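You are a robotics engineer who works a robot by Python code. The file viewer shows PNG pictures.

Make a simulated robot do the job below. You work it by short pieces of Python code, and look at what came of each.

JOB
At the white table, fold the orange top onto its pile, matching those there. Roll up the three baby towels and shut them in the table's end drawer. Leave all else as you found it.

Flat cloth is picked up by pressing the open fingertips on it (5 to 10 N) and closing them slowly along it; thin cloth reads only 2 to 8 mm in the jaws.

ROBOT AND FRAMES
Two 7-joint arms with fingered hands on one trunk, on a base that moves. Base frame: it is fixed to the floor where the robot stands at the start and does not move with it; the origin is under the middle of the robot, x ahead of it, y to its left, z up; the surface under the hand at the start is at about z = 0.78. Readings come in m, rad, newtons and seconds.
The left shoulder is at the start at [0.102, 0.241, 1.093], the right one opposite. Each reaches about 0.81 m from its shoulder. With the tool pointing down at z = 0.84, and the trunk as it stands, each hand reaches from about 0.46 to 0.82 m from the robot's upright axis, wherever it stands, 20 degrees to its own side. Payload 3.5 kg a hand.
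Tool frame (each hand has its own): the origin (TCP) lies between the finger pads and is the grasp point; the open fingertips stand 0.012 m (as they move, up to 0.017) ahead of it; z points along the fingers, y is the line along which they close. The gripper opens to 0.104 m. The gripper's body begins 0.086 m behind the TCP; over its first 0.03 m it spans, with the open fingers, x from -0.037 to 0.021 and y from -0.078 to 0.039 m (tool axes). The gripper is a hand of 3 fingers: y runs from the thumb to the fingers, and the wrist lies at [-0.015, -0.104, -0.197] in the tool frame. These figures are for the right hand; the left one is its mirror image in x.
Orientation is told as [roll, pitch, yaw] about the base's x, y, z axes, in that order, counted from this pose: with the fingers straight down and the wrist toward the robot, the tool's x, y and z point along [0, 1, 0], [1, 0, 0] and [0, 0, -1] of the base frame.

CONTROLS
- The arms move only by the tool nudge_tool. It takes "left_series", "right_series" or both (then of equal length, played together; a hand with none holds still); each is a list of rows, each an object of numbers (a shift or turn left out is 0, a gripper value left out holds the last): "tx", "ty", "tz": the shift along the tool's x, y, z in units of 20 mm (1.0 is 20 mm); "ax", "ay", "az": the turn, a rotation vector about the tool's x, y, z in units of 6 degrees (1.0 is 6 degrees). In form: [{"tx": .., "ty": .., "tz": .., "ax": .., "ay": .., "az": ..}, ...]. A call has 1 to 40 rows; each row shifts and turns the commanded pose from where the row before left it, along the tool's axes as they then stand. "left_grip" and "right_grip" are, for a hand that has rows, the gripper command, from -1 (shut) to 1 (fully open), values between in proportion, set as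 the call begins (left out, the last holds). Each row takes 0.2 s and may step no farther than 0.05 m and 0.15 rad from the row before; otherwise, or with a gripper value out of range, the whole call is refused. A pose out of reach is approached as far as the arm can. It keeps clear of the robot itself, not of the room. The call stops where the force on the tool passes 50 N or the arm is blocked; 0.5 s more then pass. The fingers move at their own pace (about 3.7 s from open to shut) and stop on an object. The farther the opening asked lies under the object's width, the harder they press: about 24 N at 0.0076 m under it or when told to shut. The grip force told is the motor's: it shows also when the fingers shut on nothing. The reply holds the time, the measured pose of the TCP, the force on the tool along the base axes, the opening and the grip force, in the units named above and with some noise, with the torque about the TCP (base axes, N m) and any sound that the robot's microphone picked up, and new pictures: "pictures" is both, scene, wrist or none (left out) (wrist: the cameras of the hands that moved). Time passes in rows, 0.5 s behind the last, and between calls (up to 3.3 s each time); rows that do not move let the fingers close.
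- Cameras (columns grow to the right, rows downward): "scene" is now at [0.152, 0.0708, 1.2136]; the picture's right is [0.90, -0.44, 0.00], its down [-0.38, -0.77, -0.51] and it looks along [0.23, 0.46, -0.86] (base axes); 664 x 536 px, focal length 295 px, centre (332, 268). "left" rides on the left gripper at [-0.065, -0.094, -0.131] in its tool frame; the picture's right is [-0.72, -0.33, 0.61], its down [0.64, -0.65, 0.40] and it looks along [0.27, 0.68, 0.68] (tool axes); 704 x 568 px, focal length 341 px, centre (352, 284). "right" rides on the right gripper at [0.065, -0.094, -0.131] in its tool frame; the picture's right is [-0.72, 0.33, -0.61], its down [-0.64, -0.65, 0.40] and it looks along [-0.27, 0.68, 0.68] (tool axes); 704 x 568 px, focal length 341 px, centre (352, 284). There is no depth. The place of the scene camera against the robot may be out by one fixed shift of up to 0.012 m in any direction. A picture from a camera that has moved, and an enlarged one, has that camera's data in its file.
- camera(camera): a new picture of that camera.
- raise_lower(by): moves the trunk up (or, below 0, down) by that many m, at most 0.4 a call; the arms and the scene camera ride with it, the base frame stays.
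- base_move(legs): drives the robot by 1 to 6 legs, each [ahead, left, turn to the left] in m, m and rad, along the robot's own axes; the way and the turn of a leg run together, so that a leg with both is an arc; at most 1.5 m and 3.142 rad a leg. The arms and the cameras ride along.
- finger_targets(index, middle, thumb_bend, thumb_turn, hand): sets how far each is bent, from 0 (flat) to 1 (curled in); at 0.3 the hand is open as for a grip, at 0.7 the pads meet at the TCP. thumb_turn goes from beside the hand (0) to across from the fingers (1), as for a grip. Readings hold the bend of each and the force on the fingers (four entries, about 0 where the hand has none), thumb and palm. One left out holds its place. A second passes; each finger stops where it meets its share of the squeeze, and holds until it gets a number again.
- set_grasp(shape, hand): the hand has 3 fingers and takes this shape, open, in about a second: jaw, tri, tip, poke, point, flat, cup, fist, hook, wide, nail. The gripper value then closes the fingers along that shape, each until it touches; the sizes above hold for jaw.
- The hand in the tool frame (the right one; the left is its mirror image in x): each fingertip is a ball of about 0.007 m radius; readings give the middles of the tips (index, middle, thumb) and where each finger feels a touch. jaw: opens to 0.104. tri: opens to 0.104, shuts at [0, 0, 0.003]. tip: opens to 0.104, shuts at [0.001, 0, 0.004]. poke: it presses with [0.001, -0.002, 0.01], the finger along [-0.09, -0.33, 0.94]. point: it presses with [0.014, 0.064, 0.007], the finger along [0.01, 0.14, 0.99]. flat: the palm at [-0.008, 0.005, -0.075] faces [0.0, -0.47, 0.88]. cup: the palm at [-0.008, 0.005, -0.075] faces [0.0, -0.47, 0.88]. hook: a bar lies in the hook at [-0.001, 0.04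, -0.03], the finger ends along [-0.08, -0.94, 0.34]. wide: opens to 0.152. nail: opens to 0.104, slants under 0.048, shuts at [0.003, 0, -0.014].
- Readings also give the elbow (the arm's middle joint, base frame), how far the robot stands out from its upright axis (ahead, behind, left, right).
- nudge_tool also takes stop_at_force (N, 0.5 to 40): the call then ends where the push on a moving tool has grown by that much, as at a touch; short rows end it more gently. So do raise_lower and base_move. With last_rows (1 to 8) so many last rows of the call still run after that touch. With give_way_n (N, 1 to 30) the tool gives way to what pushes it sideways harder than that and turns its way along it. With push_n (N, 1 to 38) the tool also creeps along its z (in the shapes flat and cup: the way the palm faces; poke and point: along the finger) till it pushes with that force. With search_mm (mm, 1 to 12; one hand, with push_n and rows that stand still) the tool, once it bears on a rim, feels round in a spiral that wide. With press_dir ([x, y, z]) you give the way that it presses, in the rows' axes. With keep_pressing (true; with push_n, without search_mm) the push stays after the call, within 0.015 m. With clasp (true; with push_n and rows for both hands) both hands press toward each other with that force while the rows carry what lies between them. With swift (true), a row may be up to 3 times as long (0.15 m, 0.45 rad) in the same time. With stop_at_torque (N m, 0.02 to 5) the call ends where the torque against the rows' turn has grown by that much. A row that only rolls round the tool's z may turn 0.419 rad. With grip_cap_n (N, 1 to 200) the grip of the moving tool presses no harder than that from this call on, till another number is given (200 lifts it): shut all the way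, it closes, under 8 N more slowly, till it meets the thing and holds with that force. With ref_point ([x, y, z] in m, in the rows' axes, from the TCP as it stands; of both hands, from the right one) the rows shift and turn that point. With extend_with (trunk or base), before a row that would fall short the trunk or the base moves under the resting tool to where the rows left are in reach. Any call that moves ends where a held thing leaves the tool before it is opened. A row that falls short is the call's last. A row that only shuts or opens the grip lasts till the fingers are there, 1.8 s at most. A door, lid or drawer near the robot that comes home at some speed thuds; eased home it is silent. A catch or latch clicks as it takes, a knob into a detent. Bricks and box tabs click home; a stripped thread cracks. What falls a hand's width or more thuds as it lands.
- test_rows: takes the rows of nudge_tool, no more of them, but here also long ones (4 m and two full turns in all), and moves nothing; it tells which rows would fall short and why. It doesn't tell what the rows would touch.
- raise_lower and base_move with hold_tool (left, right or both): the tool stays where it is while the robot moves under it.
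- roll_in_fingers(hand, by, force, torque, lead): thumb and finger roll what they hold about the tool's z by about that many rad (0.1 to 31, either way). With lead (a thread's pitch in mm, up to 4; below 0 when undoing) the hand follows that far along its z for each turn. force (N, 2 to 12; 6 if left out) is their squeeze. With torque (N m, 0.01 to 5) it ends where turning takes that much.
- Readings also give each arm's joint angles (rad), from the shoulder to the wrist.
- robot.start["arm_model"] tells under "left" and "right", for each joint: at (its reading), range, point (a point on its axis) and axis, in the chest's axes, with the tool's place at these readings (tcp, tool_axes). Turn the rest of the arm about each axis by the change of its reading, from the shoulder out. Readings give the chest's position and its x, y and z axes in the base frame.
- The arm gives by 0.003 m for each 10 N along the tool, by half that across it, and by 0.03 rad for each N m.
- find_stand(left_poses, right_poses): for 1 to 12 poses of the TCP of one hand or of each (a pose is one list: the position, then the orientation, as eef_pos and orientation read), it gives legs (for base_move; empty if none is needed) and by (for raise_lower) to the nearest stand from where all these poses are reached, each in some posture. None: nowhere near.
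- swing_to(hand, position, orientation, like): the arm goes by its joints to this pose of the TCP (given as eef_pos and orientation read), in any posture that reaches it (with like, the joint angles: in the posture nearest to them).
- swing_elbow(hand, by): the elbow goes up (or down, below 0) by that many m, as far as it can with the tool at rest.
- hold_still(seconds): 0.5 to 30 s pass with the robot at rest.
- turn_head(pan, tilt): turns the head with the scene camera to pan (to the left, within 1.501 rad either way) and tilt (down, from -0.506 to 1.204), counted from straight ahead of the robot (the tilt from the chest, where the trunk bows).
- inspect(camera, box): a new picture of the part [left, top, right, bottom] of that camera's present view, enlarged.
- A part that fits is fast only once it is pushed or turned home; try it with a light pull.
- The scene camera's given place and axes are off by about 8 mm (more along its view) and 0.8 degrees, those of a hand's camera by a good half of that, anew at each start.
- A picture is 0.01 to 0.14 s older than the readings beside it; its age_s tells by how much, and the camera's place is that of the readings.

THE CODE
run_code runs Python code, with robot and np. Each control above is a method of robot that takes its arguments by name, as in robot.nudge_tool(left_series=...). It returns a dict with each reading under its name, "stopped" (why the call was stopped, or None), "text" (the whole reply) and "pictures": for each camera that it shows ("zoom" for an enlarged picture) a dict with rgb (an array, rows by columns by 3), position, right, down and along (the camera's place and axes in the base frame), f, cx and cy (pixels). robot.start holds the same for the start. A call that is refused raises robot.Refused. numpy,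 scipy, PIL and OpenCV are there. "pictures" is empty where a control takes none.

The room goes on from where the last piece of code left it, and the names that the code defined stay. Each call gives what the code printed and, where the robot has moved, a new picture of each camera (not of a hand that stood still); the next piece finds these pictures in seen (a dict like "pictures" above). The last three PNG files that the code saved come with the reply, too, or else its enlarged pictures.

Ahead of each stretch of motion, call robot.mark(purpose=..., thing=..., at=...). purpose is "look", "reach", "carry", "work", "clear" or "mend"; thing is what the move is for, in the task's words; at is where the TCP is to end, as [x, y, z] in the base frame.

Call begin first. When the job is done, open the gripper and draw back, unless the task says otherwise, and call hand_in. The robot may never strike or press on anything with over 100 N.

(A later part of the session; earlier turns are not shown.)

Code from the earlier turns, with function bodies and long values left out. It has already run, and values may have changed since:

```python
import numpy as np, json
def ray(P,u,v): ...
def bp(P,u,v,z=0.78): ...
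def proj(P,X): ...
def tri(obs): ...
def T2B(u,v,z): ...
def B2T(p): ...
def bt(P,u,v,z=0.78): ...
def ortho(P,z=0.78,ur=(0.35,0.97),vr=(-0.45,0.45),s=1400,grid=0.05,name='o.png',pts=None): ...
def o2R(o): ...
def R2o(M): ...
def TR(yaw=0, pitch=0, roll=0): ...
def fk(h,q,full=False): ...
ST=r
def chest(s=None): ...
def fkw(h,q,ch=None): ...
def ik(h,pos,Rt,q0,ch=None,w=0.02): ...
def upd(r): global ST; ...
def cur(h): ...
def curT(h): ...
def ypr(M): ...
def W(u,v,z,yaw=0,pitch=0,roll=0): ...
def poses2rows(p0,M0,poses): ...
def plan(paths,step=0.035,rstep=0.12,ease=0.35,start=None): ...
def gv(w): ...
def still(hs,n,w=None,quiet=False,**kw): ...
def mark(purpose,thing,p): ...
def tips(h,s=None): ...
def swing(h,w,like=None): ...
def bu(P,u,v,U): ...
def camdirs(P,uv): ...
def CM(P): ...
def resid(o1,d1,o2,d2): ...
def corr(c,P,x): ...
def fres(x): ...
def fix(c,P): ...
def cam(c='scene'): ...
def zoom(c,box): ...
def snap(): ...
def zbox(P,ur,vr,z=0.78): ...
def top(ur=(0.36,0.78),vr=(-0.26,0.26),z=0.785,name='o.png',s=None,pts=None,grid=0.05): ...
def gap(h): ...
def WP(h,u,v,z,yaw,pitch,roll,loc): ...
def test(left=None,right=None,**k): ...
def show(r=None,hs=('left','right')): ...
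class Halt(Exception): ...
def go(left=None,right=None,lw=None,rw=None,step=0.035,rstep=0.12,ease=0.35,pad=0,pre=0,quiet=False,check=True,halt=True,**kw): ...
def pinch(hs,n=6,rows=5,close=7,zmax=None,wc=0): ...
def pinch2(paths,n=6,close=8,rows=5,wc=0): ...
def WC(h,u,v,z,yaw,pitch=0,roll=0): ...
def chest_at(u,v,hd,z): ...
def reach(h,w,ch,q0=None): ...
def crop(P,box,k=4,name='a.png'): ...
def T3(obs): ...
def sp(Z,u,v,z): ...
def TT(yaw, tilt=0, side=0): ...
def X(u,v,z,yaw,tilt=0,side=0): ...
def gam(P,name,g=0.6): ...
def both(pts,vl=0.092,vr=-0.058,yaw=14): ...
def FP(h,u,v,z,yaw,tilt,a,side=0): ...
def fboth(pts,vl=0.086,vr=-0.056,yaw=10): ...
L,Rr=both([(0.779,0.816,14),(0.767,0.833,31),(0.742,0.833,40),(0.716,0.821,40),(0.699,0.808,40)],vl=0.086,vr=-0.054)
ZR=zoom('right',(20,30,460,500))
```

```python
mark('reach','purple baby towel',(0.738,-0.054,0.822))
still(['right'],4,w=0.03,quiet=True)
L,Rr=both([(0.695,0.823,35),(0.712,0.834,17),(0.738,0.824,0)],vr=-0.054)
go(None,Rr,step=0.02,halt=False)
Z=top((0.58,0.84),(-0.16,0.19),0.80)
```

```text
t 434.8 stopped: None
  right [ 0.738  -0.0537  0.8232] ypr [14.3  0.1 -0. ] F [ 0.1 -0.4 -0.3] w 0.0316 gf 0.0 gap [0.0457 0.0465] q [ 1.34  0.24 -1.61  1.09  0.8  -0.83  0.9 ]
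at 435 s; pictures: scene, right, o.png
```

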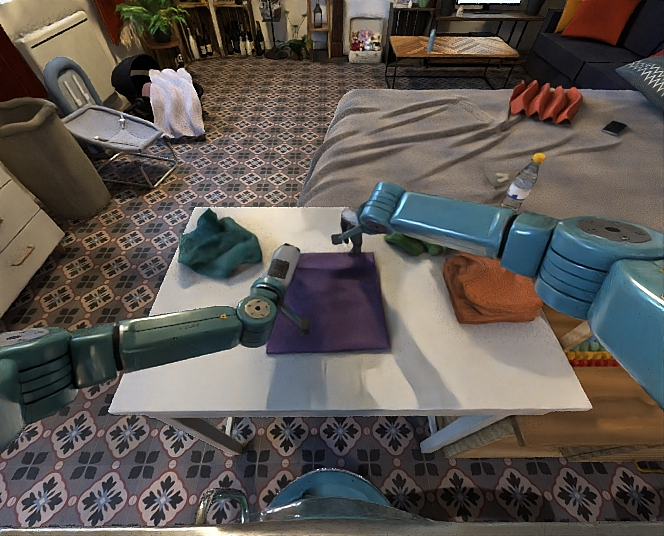

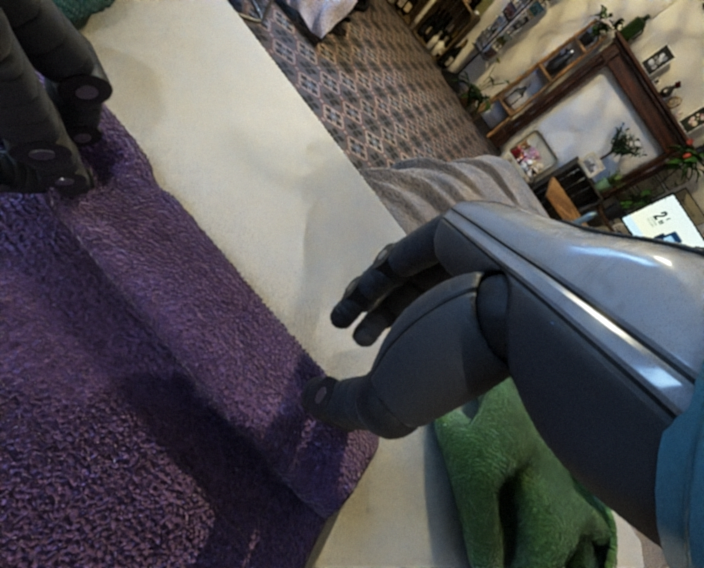

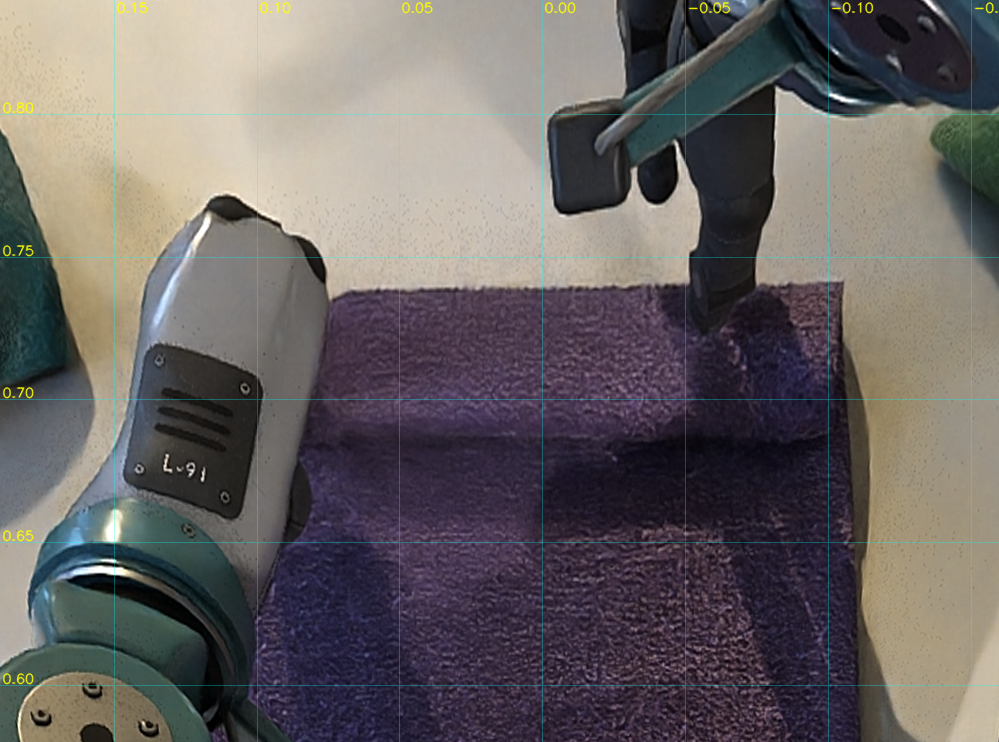

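```python
mark('reach','purple baby towel',(0.733,-0.054,0.799))
go(None,[X(0.735,-0.054,0.803,14,0)],step=0.015,quiet=True)
pinch2({'right':(-0.005,0)},n=4,close=6,rows=3)
mark('reach','purple baby towel',(0.733,0.086,0.822))
still(['left'],4,w=0.03,quiet=True)
L,Rr=both([(0.695,0.823,35),(0.712,0.834,17),(0.734,0.824,0)],vl=0.086)
go(L,None,step=0.02,halt=False)
Z=top((0.58,0.84),(-0.16,0.19),0.80)
```

```text
t 440.8 stopped: None
  right [ 0.7311 -0.0539  0.7998] ypr [13.8  0.2  0. ] F [ 1.9 -0.1  4.5] w 0.0 gf 24.0 gap [0.0149 0.0181] q [ 1.3   0.23 -1.61  1.07  0.74 -0.8   0.94]
  z pressed [0.7992] f [3.2]
t 444.4 stopped: None
  left [0.7337 0.0864 0.8234] ypr [-14.3  -0.    0.3] F [-0.9 -1.2  0.2] w 0.0303 gf 0.1 gap [0.0463 0.0467] q [ 1.32  0.35 -1.57  1.19  0.78 -0.84  0.87]
at 444 s; pictures: scene, right, left, o.png
```

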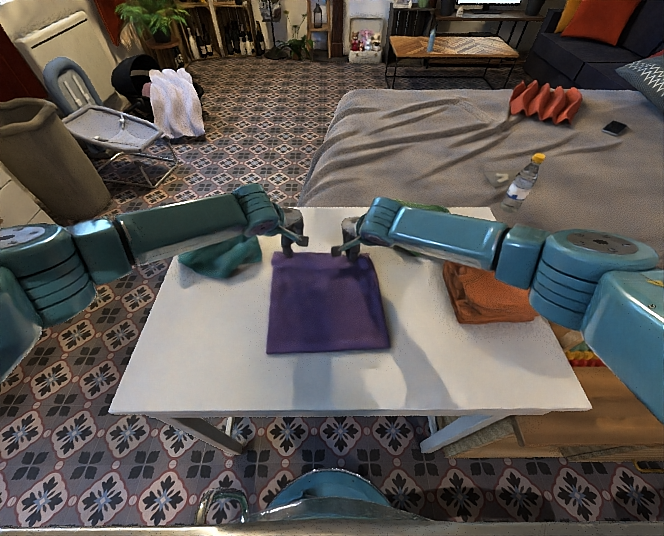

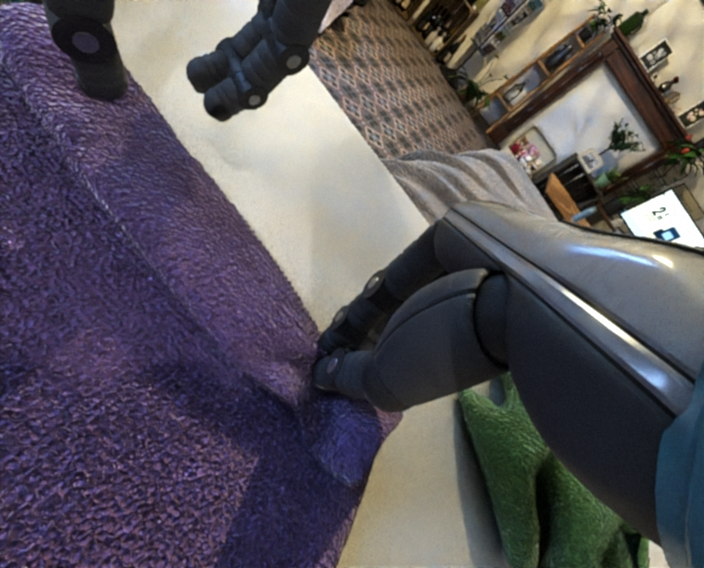

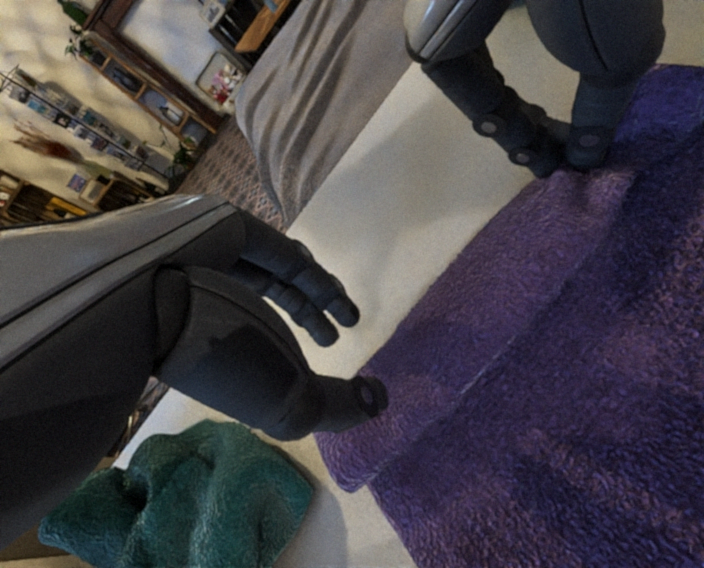

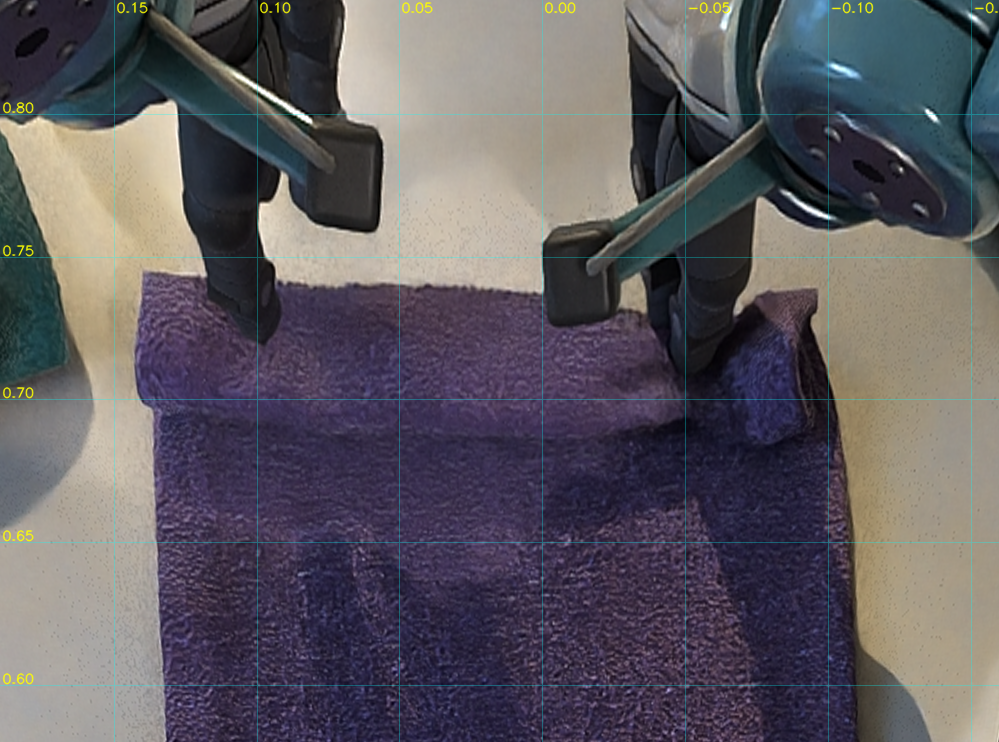

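```python
mark('reach','purple baby towel',(0.733,0.086,0.799))
go([X(0.736,0.086,0.803,-14,0)],None,step=0.015,quiet=True)
pinch2({'left':(-0.005,0)},n=4,close=6,rows=3)
if ST['left_gripper_force']>20 and gap('left').min()>0.012:
    L,Rr=both([(0.729,0.82,12),(0.716,0.838,28),(0.693,0.842,38),(0.667,0.832,40),(0.650,0.813,40)],vl=0.085,vr=-0.053)
    mark('work','purple baby towel',(0.65,0.085,0.813))
    go(L,Rr,step=0.012)
Z=top((0.53,0.79),(-0.16,0.19),0.80)
ZR=zoom('right',(20,30,460,500));gam(ZR,'a.png')
```

```text
t 450.7 stopped: None
  left [0.7317 0.0855 0.7994] ypr [-13.8   0.4  -0.3] F [ 1.  -1.7  5.1] w 0.0 gf 24.1 gap [0.0156 0.0177] q [ 1.27  0.33 -1.56  1.14  0.74 -0.79  0.89]
  z pressed [0.799] f [3.5]
t 453.7 stopped: None
  left [0.6493 0.0862 0.8108] ypr [-18.   38.1  11.5] F [-0.8 -1.6  0.7] w 0.0 gf 24.2 gap [0.0156 0.0163] q [ 0.85  0.54 -1.55  1.7  -0.66 -1.08  1.61]
  right [ 0.6489 -0.0542  0.8096] ypr [ 18.3  38.4 -11.8] F [0.8 0.1 0. ] w 0.0 gf 24.2 gap [0.0122 0.0105] q [ 0.95  0.43 -1.69  1.64 -0.62 -1.18  1.67]
at 456 s; pictures: scene, right, left, o.png, a.png
```

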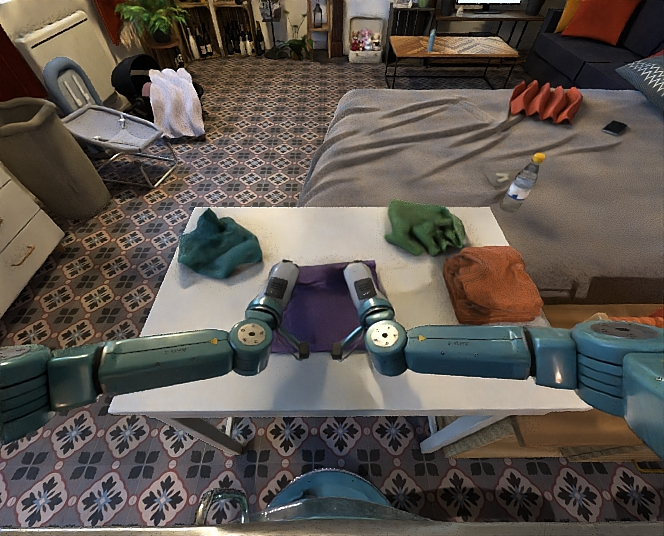

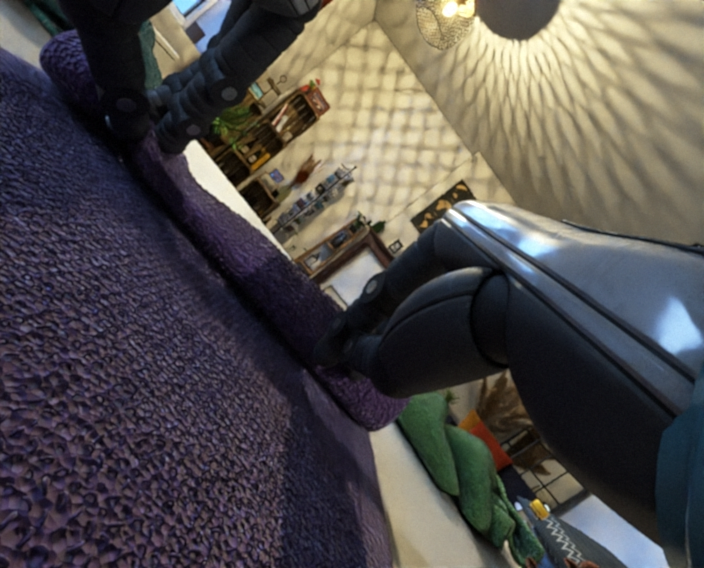

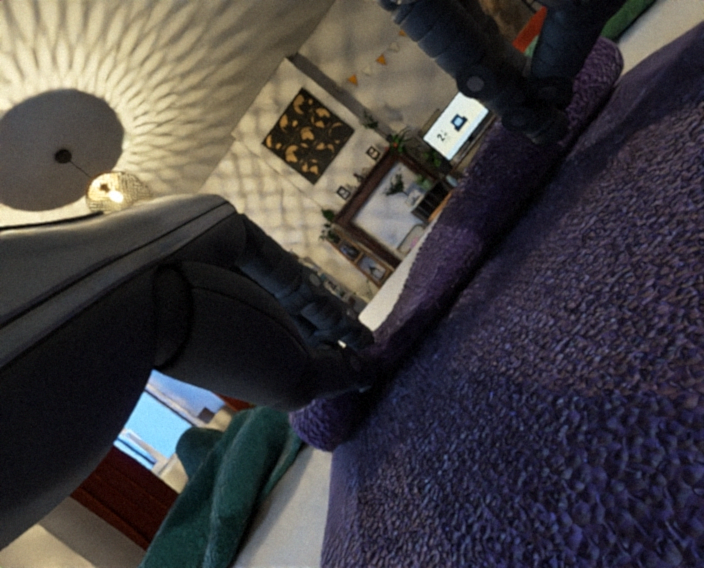

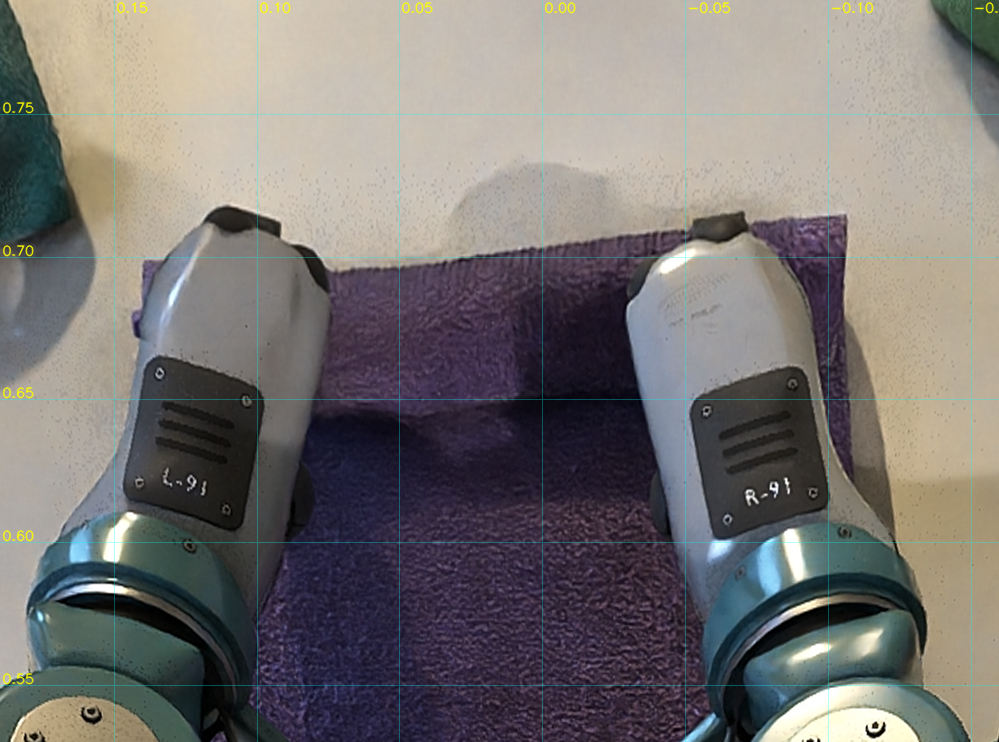

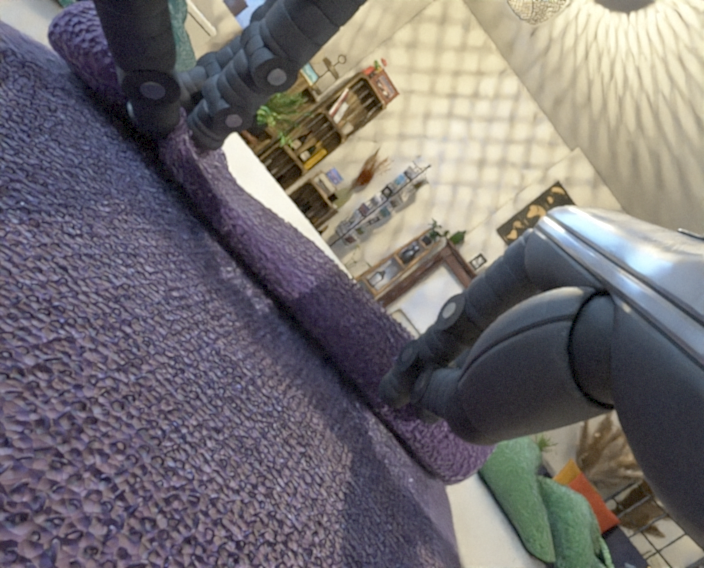

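```python
mark('reach','purple baby towel',(0.692,0.085,0.83))
still(['left','right'],4,w=0.034,quiet=True)
go([X(0.644,0.085,0.83,-14,35),X(0.662,0.085,0.845,-14,14),X(0.692,0.085,0.836,-14,-12)],[X(0.644,-0.053,0.832,14,35),X(0.67,-0.053,0.848,14,14),X(0.705,-0.053,0.836,14,-12)],step=0.02,halt=False)
Z=top((0.53,0.79),(-0.16,0.19),0.80)
```

```text
t 460.7 stopped: None
  left [0.6914 0.0844 0.836 ] ypr [-14.6 -11.5  -2.8] F [-1.3 -1.3  0.1] w 0.0323 gf 0.1 gap [0.0487 0.0503] q [ 1.3   0.36 -1.44  1.25  0.96 -1.06  0.74]
  right [ 0.7053 -0.0527  0.8369] ypr [ 14.7 -11.5   3.3] F [-0.1  0.4 -0.4] w 0.035 gf 0.1 gap [0.0498 0.051 ] q [ 1.33  0.23 -1.47  1.09  1.01 -1.03  0.71]
at 461 s; pictures: scene, right, left, o.png
```

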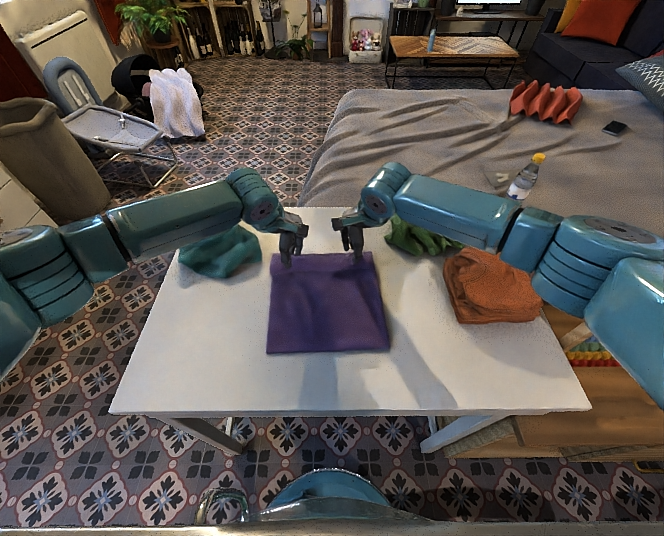

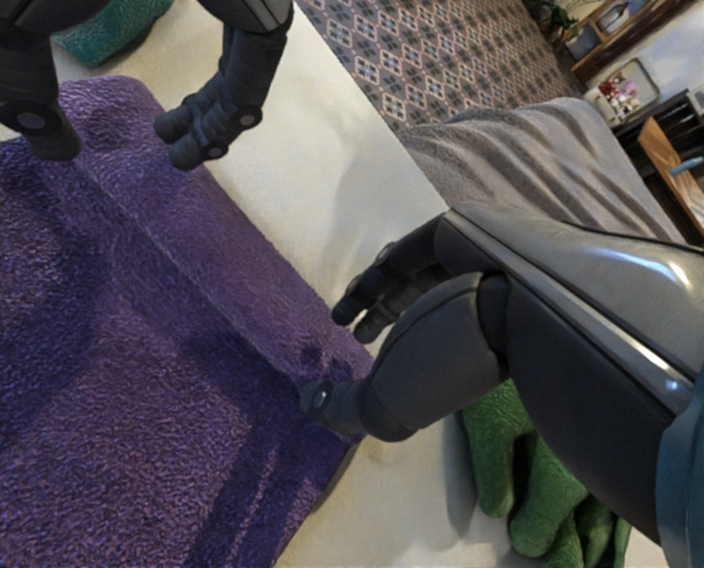

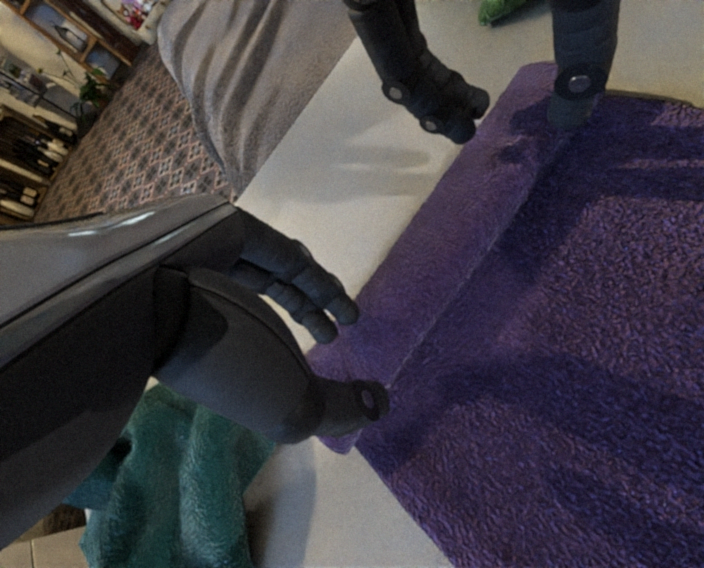

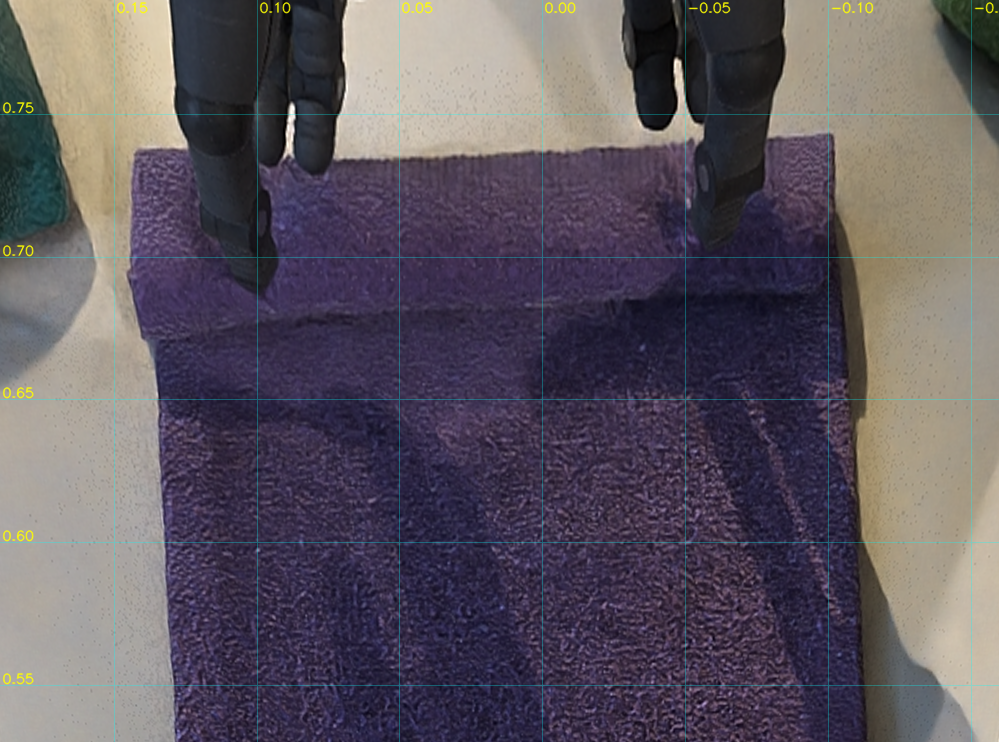

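```python
def stroke_pts(u0,a0,D,z0,z1,tilt,n=4):
    return [(u0-D*k/n,z0+(z1-z0)*k/n,tilt,a0+D*k/n) for k in range(n+1)]
for yaw in (10,16):
  for D in (0.14,0.16):
    pts=[(0.712,0.85,20,-0.078)]+stroke_pts(0.712,-0.078,D,0.807,0.815,23)
    L,Rr=fboth(pts,vl=0.085,vr=-0.053,yaw=yaw)
    print(yaw,D,B2T(L[1][0]).round(3),B2T(L[-1][0]).round(3));test(L,Rr)
PR=cam('right');PL=cam('left')
for P,V0,pxs in [(PR,0.142,[(58,85),(75,79),(110,75),(135,79),(150,92)]),(PL,-0.103,[(520,70),(535,63),(555,62)])]:
    for px in pxs:
        o,d=ray(P,*px);o=B2T(o);d=B2T(d);q=o+d*(V0-o[1])/d[1];print(px,q.round(4))
```

```text
10 0.14 [0.783 0.072 0.74 ] [0.506 0.097 0.761]
16 rows: every row is in reach
10 0.16 [0.783 0.072 0.74 ] [0.466 0.1   0.763]
17 rows: every row is in reach
16 0.14 [0.782 0.065 0.74 ] [0.508 0.103 0.761]
16 rows: every row is in reach
16 0.16 [0.782 0.065 0.74 ] [0.468 0.109 0.763]
17 rows: every row is in reach
(58, 85) [0.6939 0.142  0.8102]
(75, 79) [0.702  0.142  0.8119]
(110, 75) [0.7193 0.142  0.8102]
(135, 79) [0.733 0.142 0.804]
(150, 92) [0.7423 0.142  0.7915]
(520, 70) [ 0.744 -0.103  0.8  ]
(535, 63) [ 0.7334 -0.103   0.8074]
(555, 62) [ 0.7212 -0.103   0.8106]
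at 461 s; pictures: scene
```

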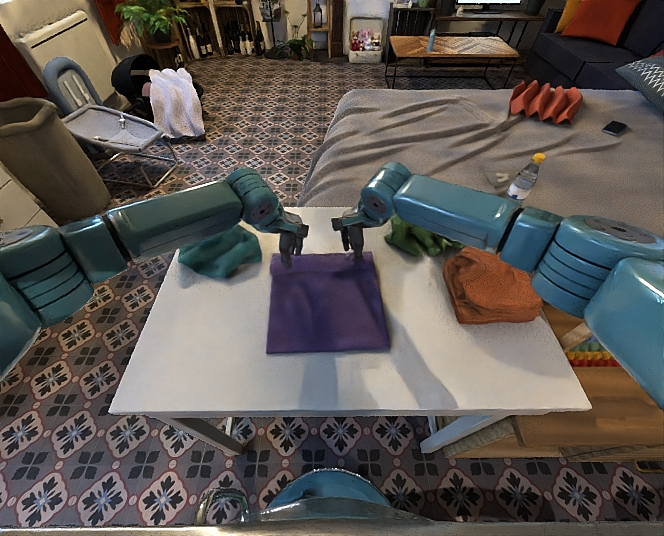

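```python
def fboth(pts,vl=0.10,vr=-0.06,yaw=6):
    s=np.sin(np.radians(yaw))
    return [FP('left',u,vl-a*s,z,-yaw,t,a) for u,z,t,a in pts],[FP('right',u,vr+a*s,z,yaw,t,a) for u,z,t,a in pts]
mark('reach','purple baby towel',(0.785,0.10,0.737))
for h in ('left','right'): r=upd(robot.set_grasp(shape='flat',hand=h))
L,Rr=fboth([(0.705,0.85,16,-0.072),(0.712,0.825,24,-0.072),(0.712,0.801,25,-0.072)])
go(L,Rr,step=0.025)
L,Rr=fboth(stroke_pts(0.712,-0.072,0.05,0.801,0.804,25,2)[1:])
mark('work','purple baby towel',B2T(L[-1][0]))
go(L,Rr,step=0.015,ease=0.1)
Z=top((0.50,0.80),(-0.16,0.19),0.80)
```

```text
t 464.4 stopped: None
  left [0.7791 0.1001 0.7367] ypr [-5.7 24.8 -0.1] F [-0.3 -1.5  0.6] w 0.0959 gf 0.1 gap [0.0523 0.0749] q [ 0.94  0.18 -1.29  0.8  -0.39 -0.5   1.57]
  right [ 0.7799 -0.0604  0.7367] ypr [ 6.1 25.1 -0.3] F [-0.2 -0.5  0.2] w 0.0959 gf 0.0 gap [0.0546 0.078 ] q [ 1.01  0.05 -1.48  0.66 -0.36 -0.53  1.72]
t 466.3 stopped: None
  left [0.6809 0.1009 0.7425] ypr [-6.2 25.1 -0.1] F [-0.2 -1.9  0.6] w 0.0959 gf 0.1 gap [0.0523 0.0749] q [ 0.79  0.44 -1.36  1.4  -0.41 -0.84  1.58]
  right [ 0.6806 -0.0607  0.7431] ypr [ 5.7 24.8  0.2] F [ 0.2 -0.3  0.1] w 0.0959 gf 0.0 gap [0.0545 0.0781] q [ 0.89  0.33 -1.51  1.34 -0.37 -0.92  1.66]
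at 466 s; pictures: scene, right, left, o.png
```

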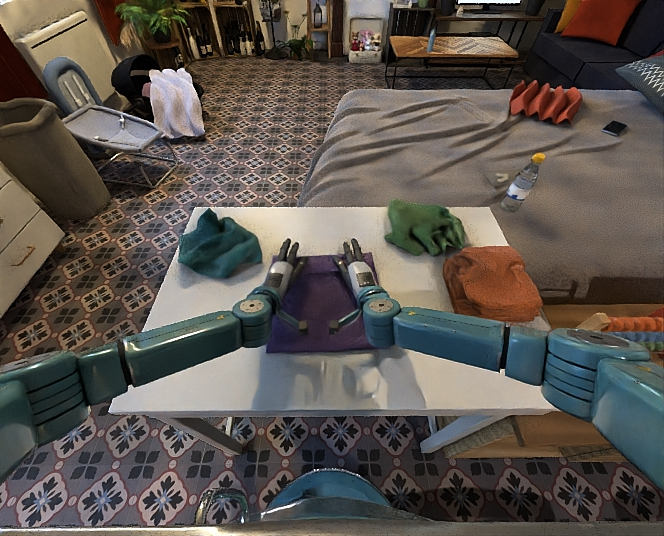

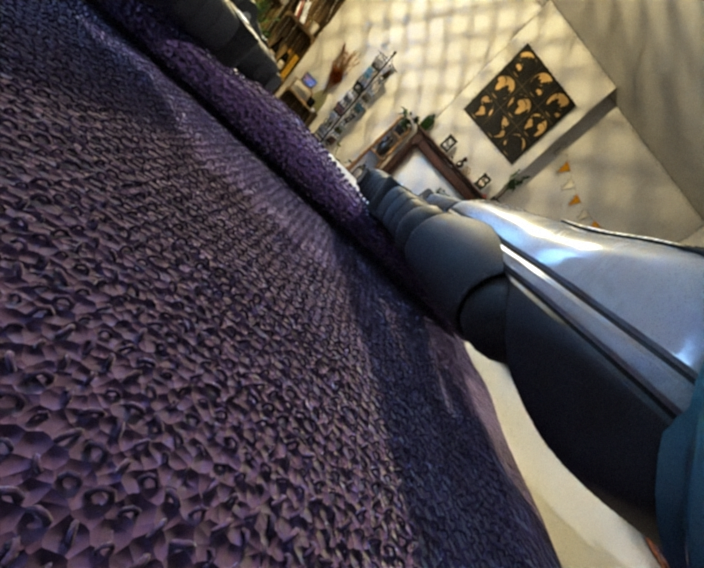

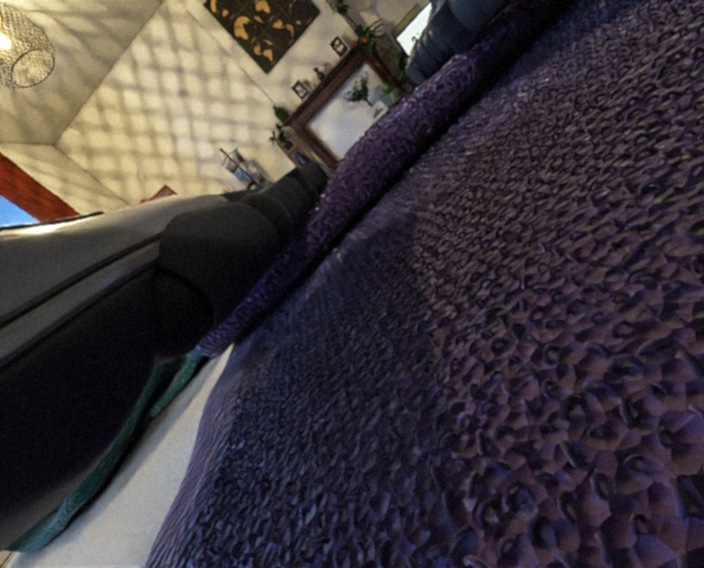

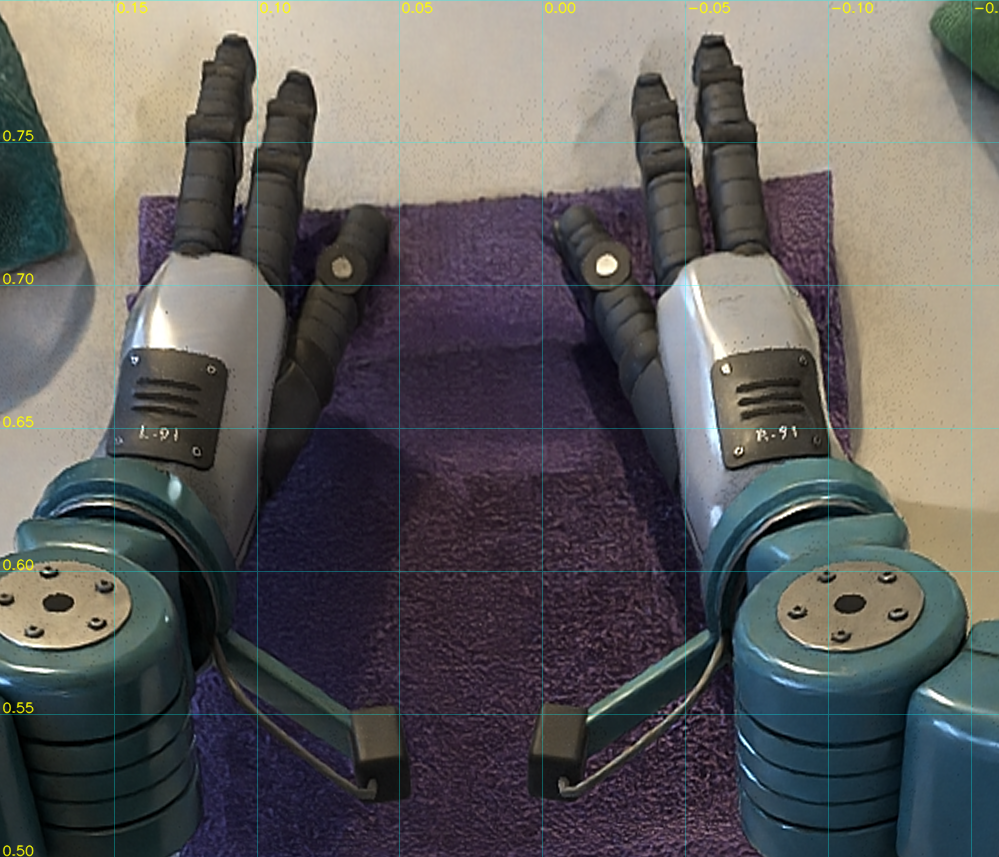

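```python
L,Rr=fboth([(0.705,0.797,24,0.025),(0.69,0.797,24,0.04),(0.675,0.797,24,0.055)])
mark('work','purple baby towel',B2T(L[-1][0]))
go(L,Rr,step=0.01,ease=0.1)
Z=top((0.50,0.80),(-0.16,0.19),0.80)
print(ST['left_finger forces'],ST['right_finger forces'])
```

```text
t 468.2 stopped: None
  left [0.6165 0.1007 0.7418] ypr [-5.8 24.1  0.4] F [ 0.1 -1.4  0. ] w 0.0959 gf 0.1 gap [0.0523 0.0749] q [ 0.67  0.52 -1.37  1.65 -0.47 -1.    1.56]
  right [ 0.6163 -0.0605  0.741 ] ypr [ 5.9 24.2 -0.3] F [-0.2 -0.  -0.1] w 0.0959 gf 0.0 gap [0.0528 0.0761] q [ 0.81  0.41 -1.55  1.57 -0.42 -1.1   1.67]
[0.0, 0.1, 0.0, 0.0, 0.0, 0.0] [0.0, 0.0, 0.0, 0.0, 0.0, 0.0]
at 468 s; pictures: scene, right, left, o.png
```

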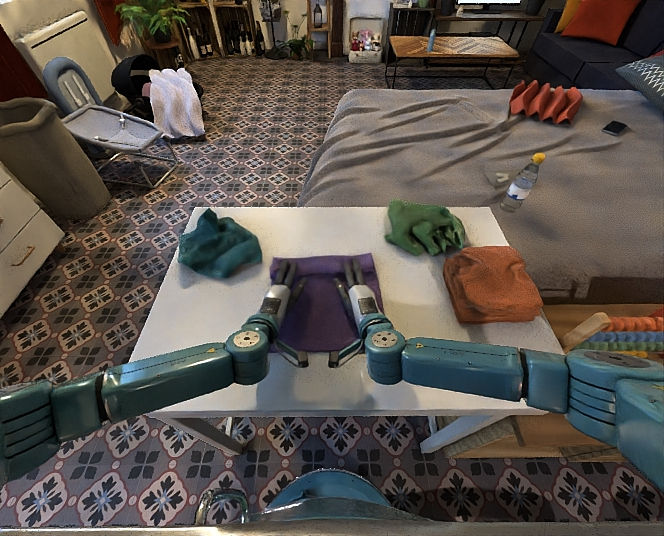

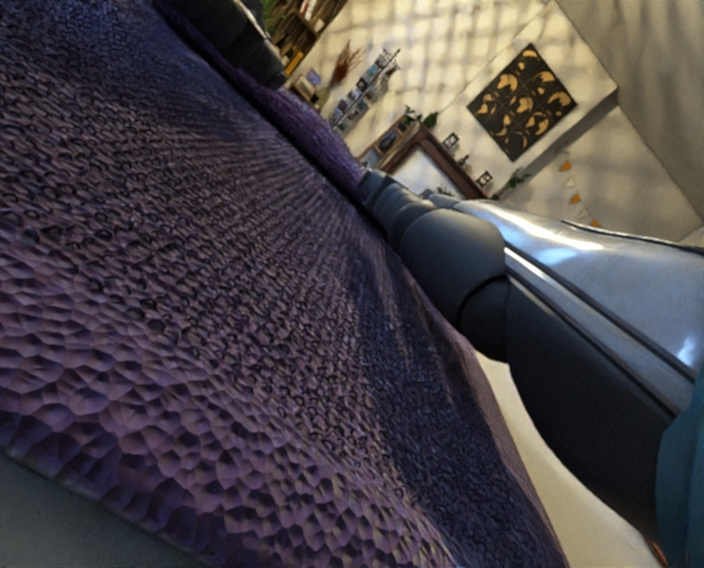

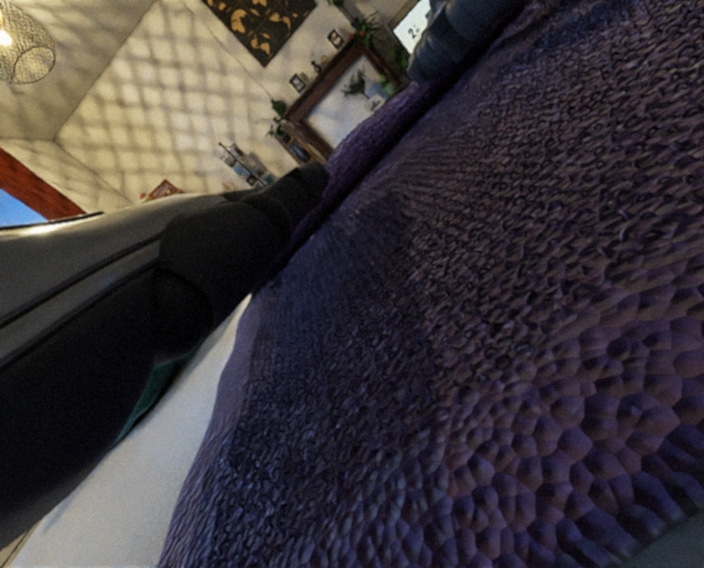

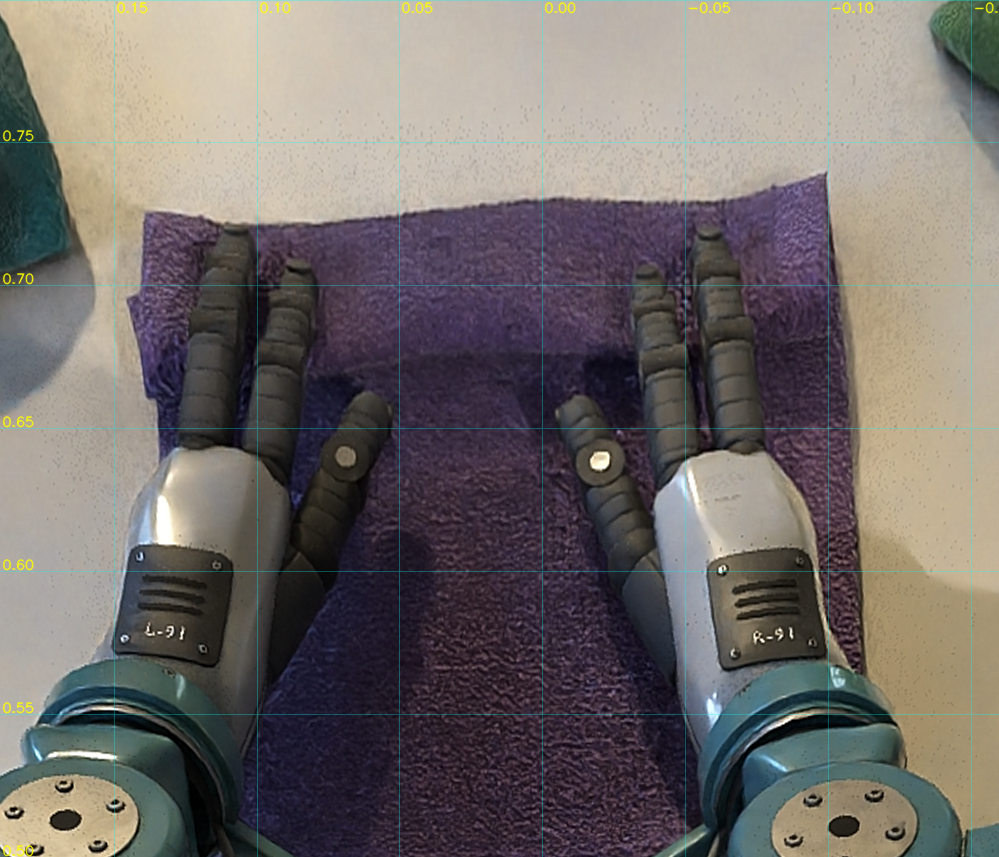

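```python
mark('mend','purple baby towel',(0.725,0.088,0.835))
L,Rr=both([(0.625,0.775,20),(0.68,0.83,5),(0.722,0.845,-8)],vl=0.092,vr=-0.056,yaw=12)
go(L,Rr,step=0.03,quiet=True)
for h in ('left','right'): r=upd(robot.set_grasp(shape='jaw',hand=h))
L,Rr=both([(0.725,0.828,-10)],vl=0.088,vr=-0.053)
go(L,Rr,lw=0.036,rw=0.036,pad=7)
Z=top((0.53,0.79),(-0.16,0.19),0.80)
```

```text
t 474.4 stopped: None
  left [0.7247 0.088  0.828 ] ypr [-13.9  -9.5  -2.2] F [-0.6 -1.1  0.4] w 0.0364 gf 0.0 gap [0.0499 0.0504] q [ 1.24  0.28 -1.31  1.06  0.9  -1.04  0.6 ]
  right [ 0.7251 -0.0533  0.828 ] ypr [13.8 -9.5  2.4] F [ 0.3  0.3 -0.4] w 0.0367 gf 0.1 gap [0.05  0.051] q [ 1.29  0.18 -1.38  0.97  0.92 -1.01  0.65]
at 474 s; pictures: scene, right, left, o.png
```

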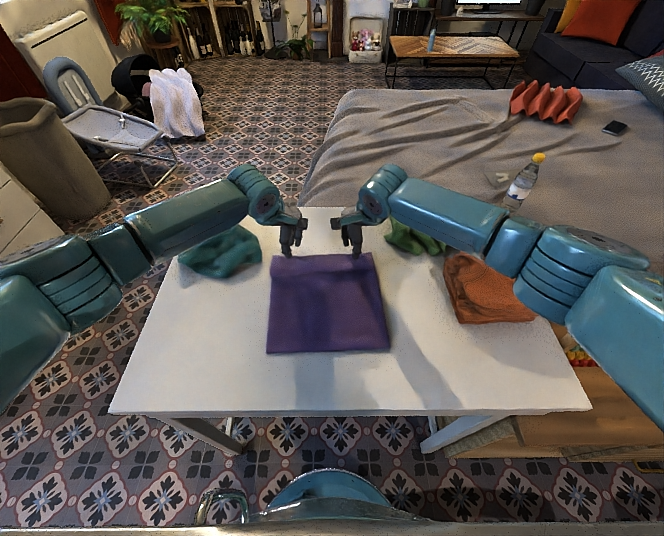

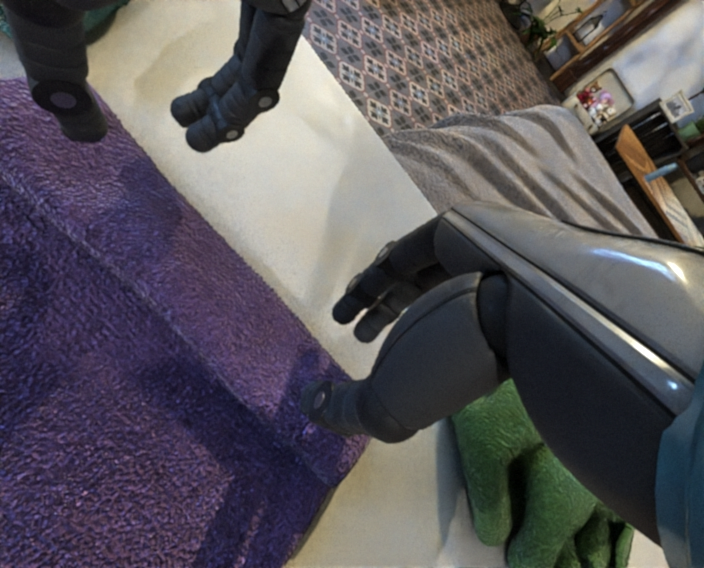

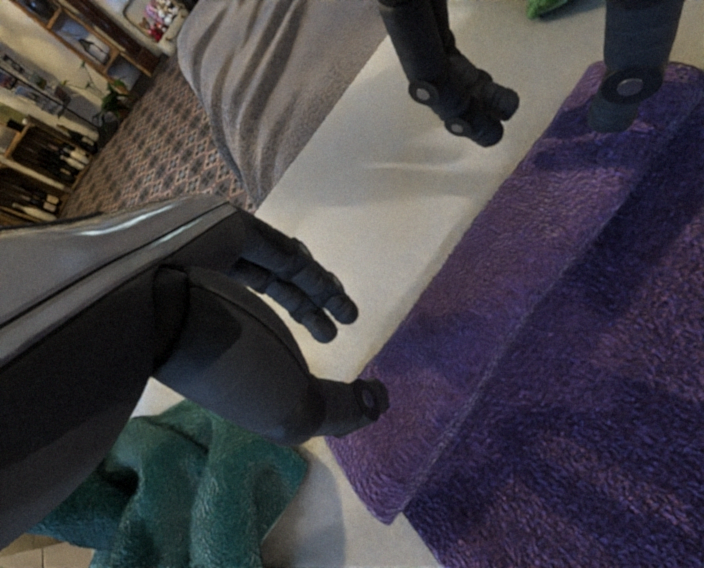

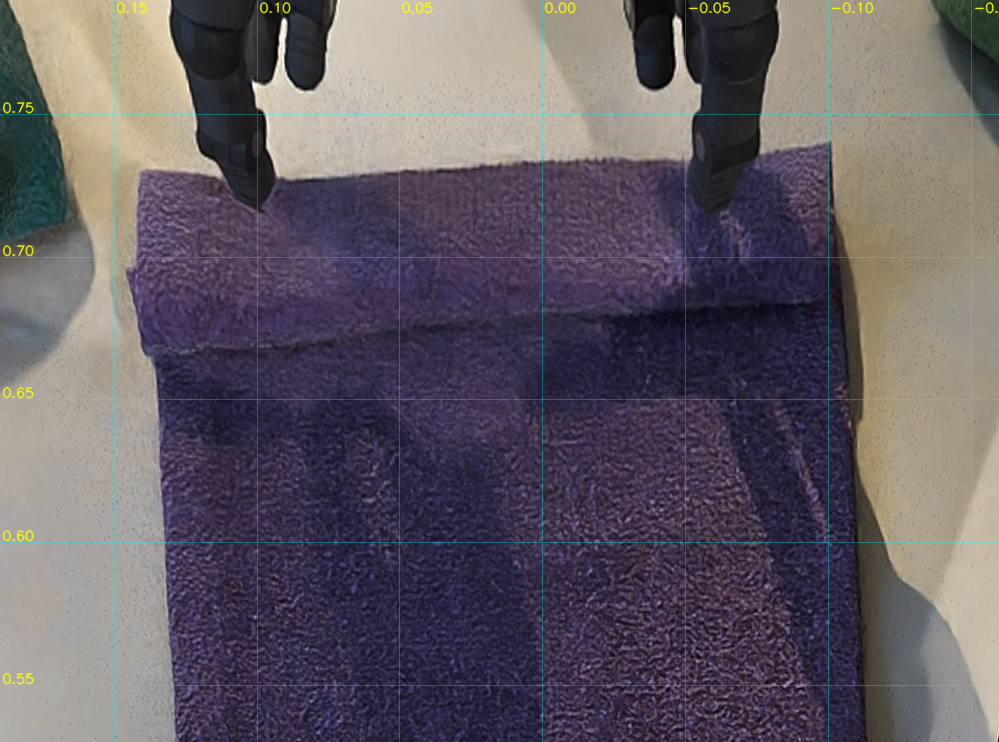

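```python
def holding(h): return ST[h+'_gripper_force']>20 and gap(h).min()>0.0125
mark('reach','purple baby towel',(0.72,0.088,0.799))
go([X(0.722,0.088,0.803,-14,-10)],[X(0.729,-0.053,0.803,14,-10)],step=0.015,quiet=True)
pinch2({'left':(-0.003,0),'right':(-0.003,0)},n=5,close=6,rows=3)
if holding('left') and holding('right'):
    L,Rr=both([(0.716,0.82,4),(0.70,0.837,22),(0.672,0.842,35),(0.638,0.834,40),(0.613,0.814,40)],vl=0.086,vr=-0.053)
    mark('work','purple baby towel',(0.613,0.086,0.814))
    go(L,Rr,step=0.013)
Z=top((0.48,0.76),(-0.16,0.19),0.80)
```

```text
t 481.3 stopped: None
  left [0.7183 0.0867 0.7967] ypr [-14.6  -9.7  -2.9] F [ 1.  -1.6  5.7] w 0.0 gf 24.3 gap [0.0181 0.017 ] q [ 1.19  0.26 -1.31  1.01  0.88 -0.97  0.57]
  right [ 0.7253 -0.052   0.7954] ypr [14.4 -9.2  2.9] F [1.4 0.6 5.6] w 0.0 gf 24.0 gap [0.018  0.0215] q [ 1.23  0.13 -1.38  0.86  0.91 -0.92  0.59]
  z pressed [0.7959 0.7959] f [3.6 5.1]
t 484.5 stopped: None
  left [0.6122 0.0861 0.8114] ypr [-17.8  38.6  11.5] F [-0.8 -2.4  0.8] w 0.0 gf 23.8 gap [0.0167 0.016 ] q [ 0.65  0.56 -1.39  1.81 -0.78 -1.08  1.5 ]
  right [ 0.6123 -0.0538  0.8113] ypr [ 18.1  38.1 -11.7] F [0.6 1.1 0.2] w 0.0 gf 23.9 gap [0.0178 0.0222] q [ 0.78  0.47 -1.56  1.75 -0.7  -1.2   1.54]
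at 485 s; pictures: scene, right, left, o.png
```

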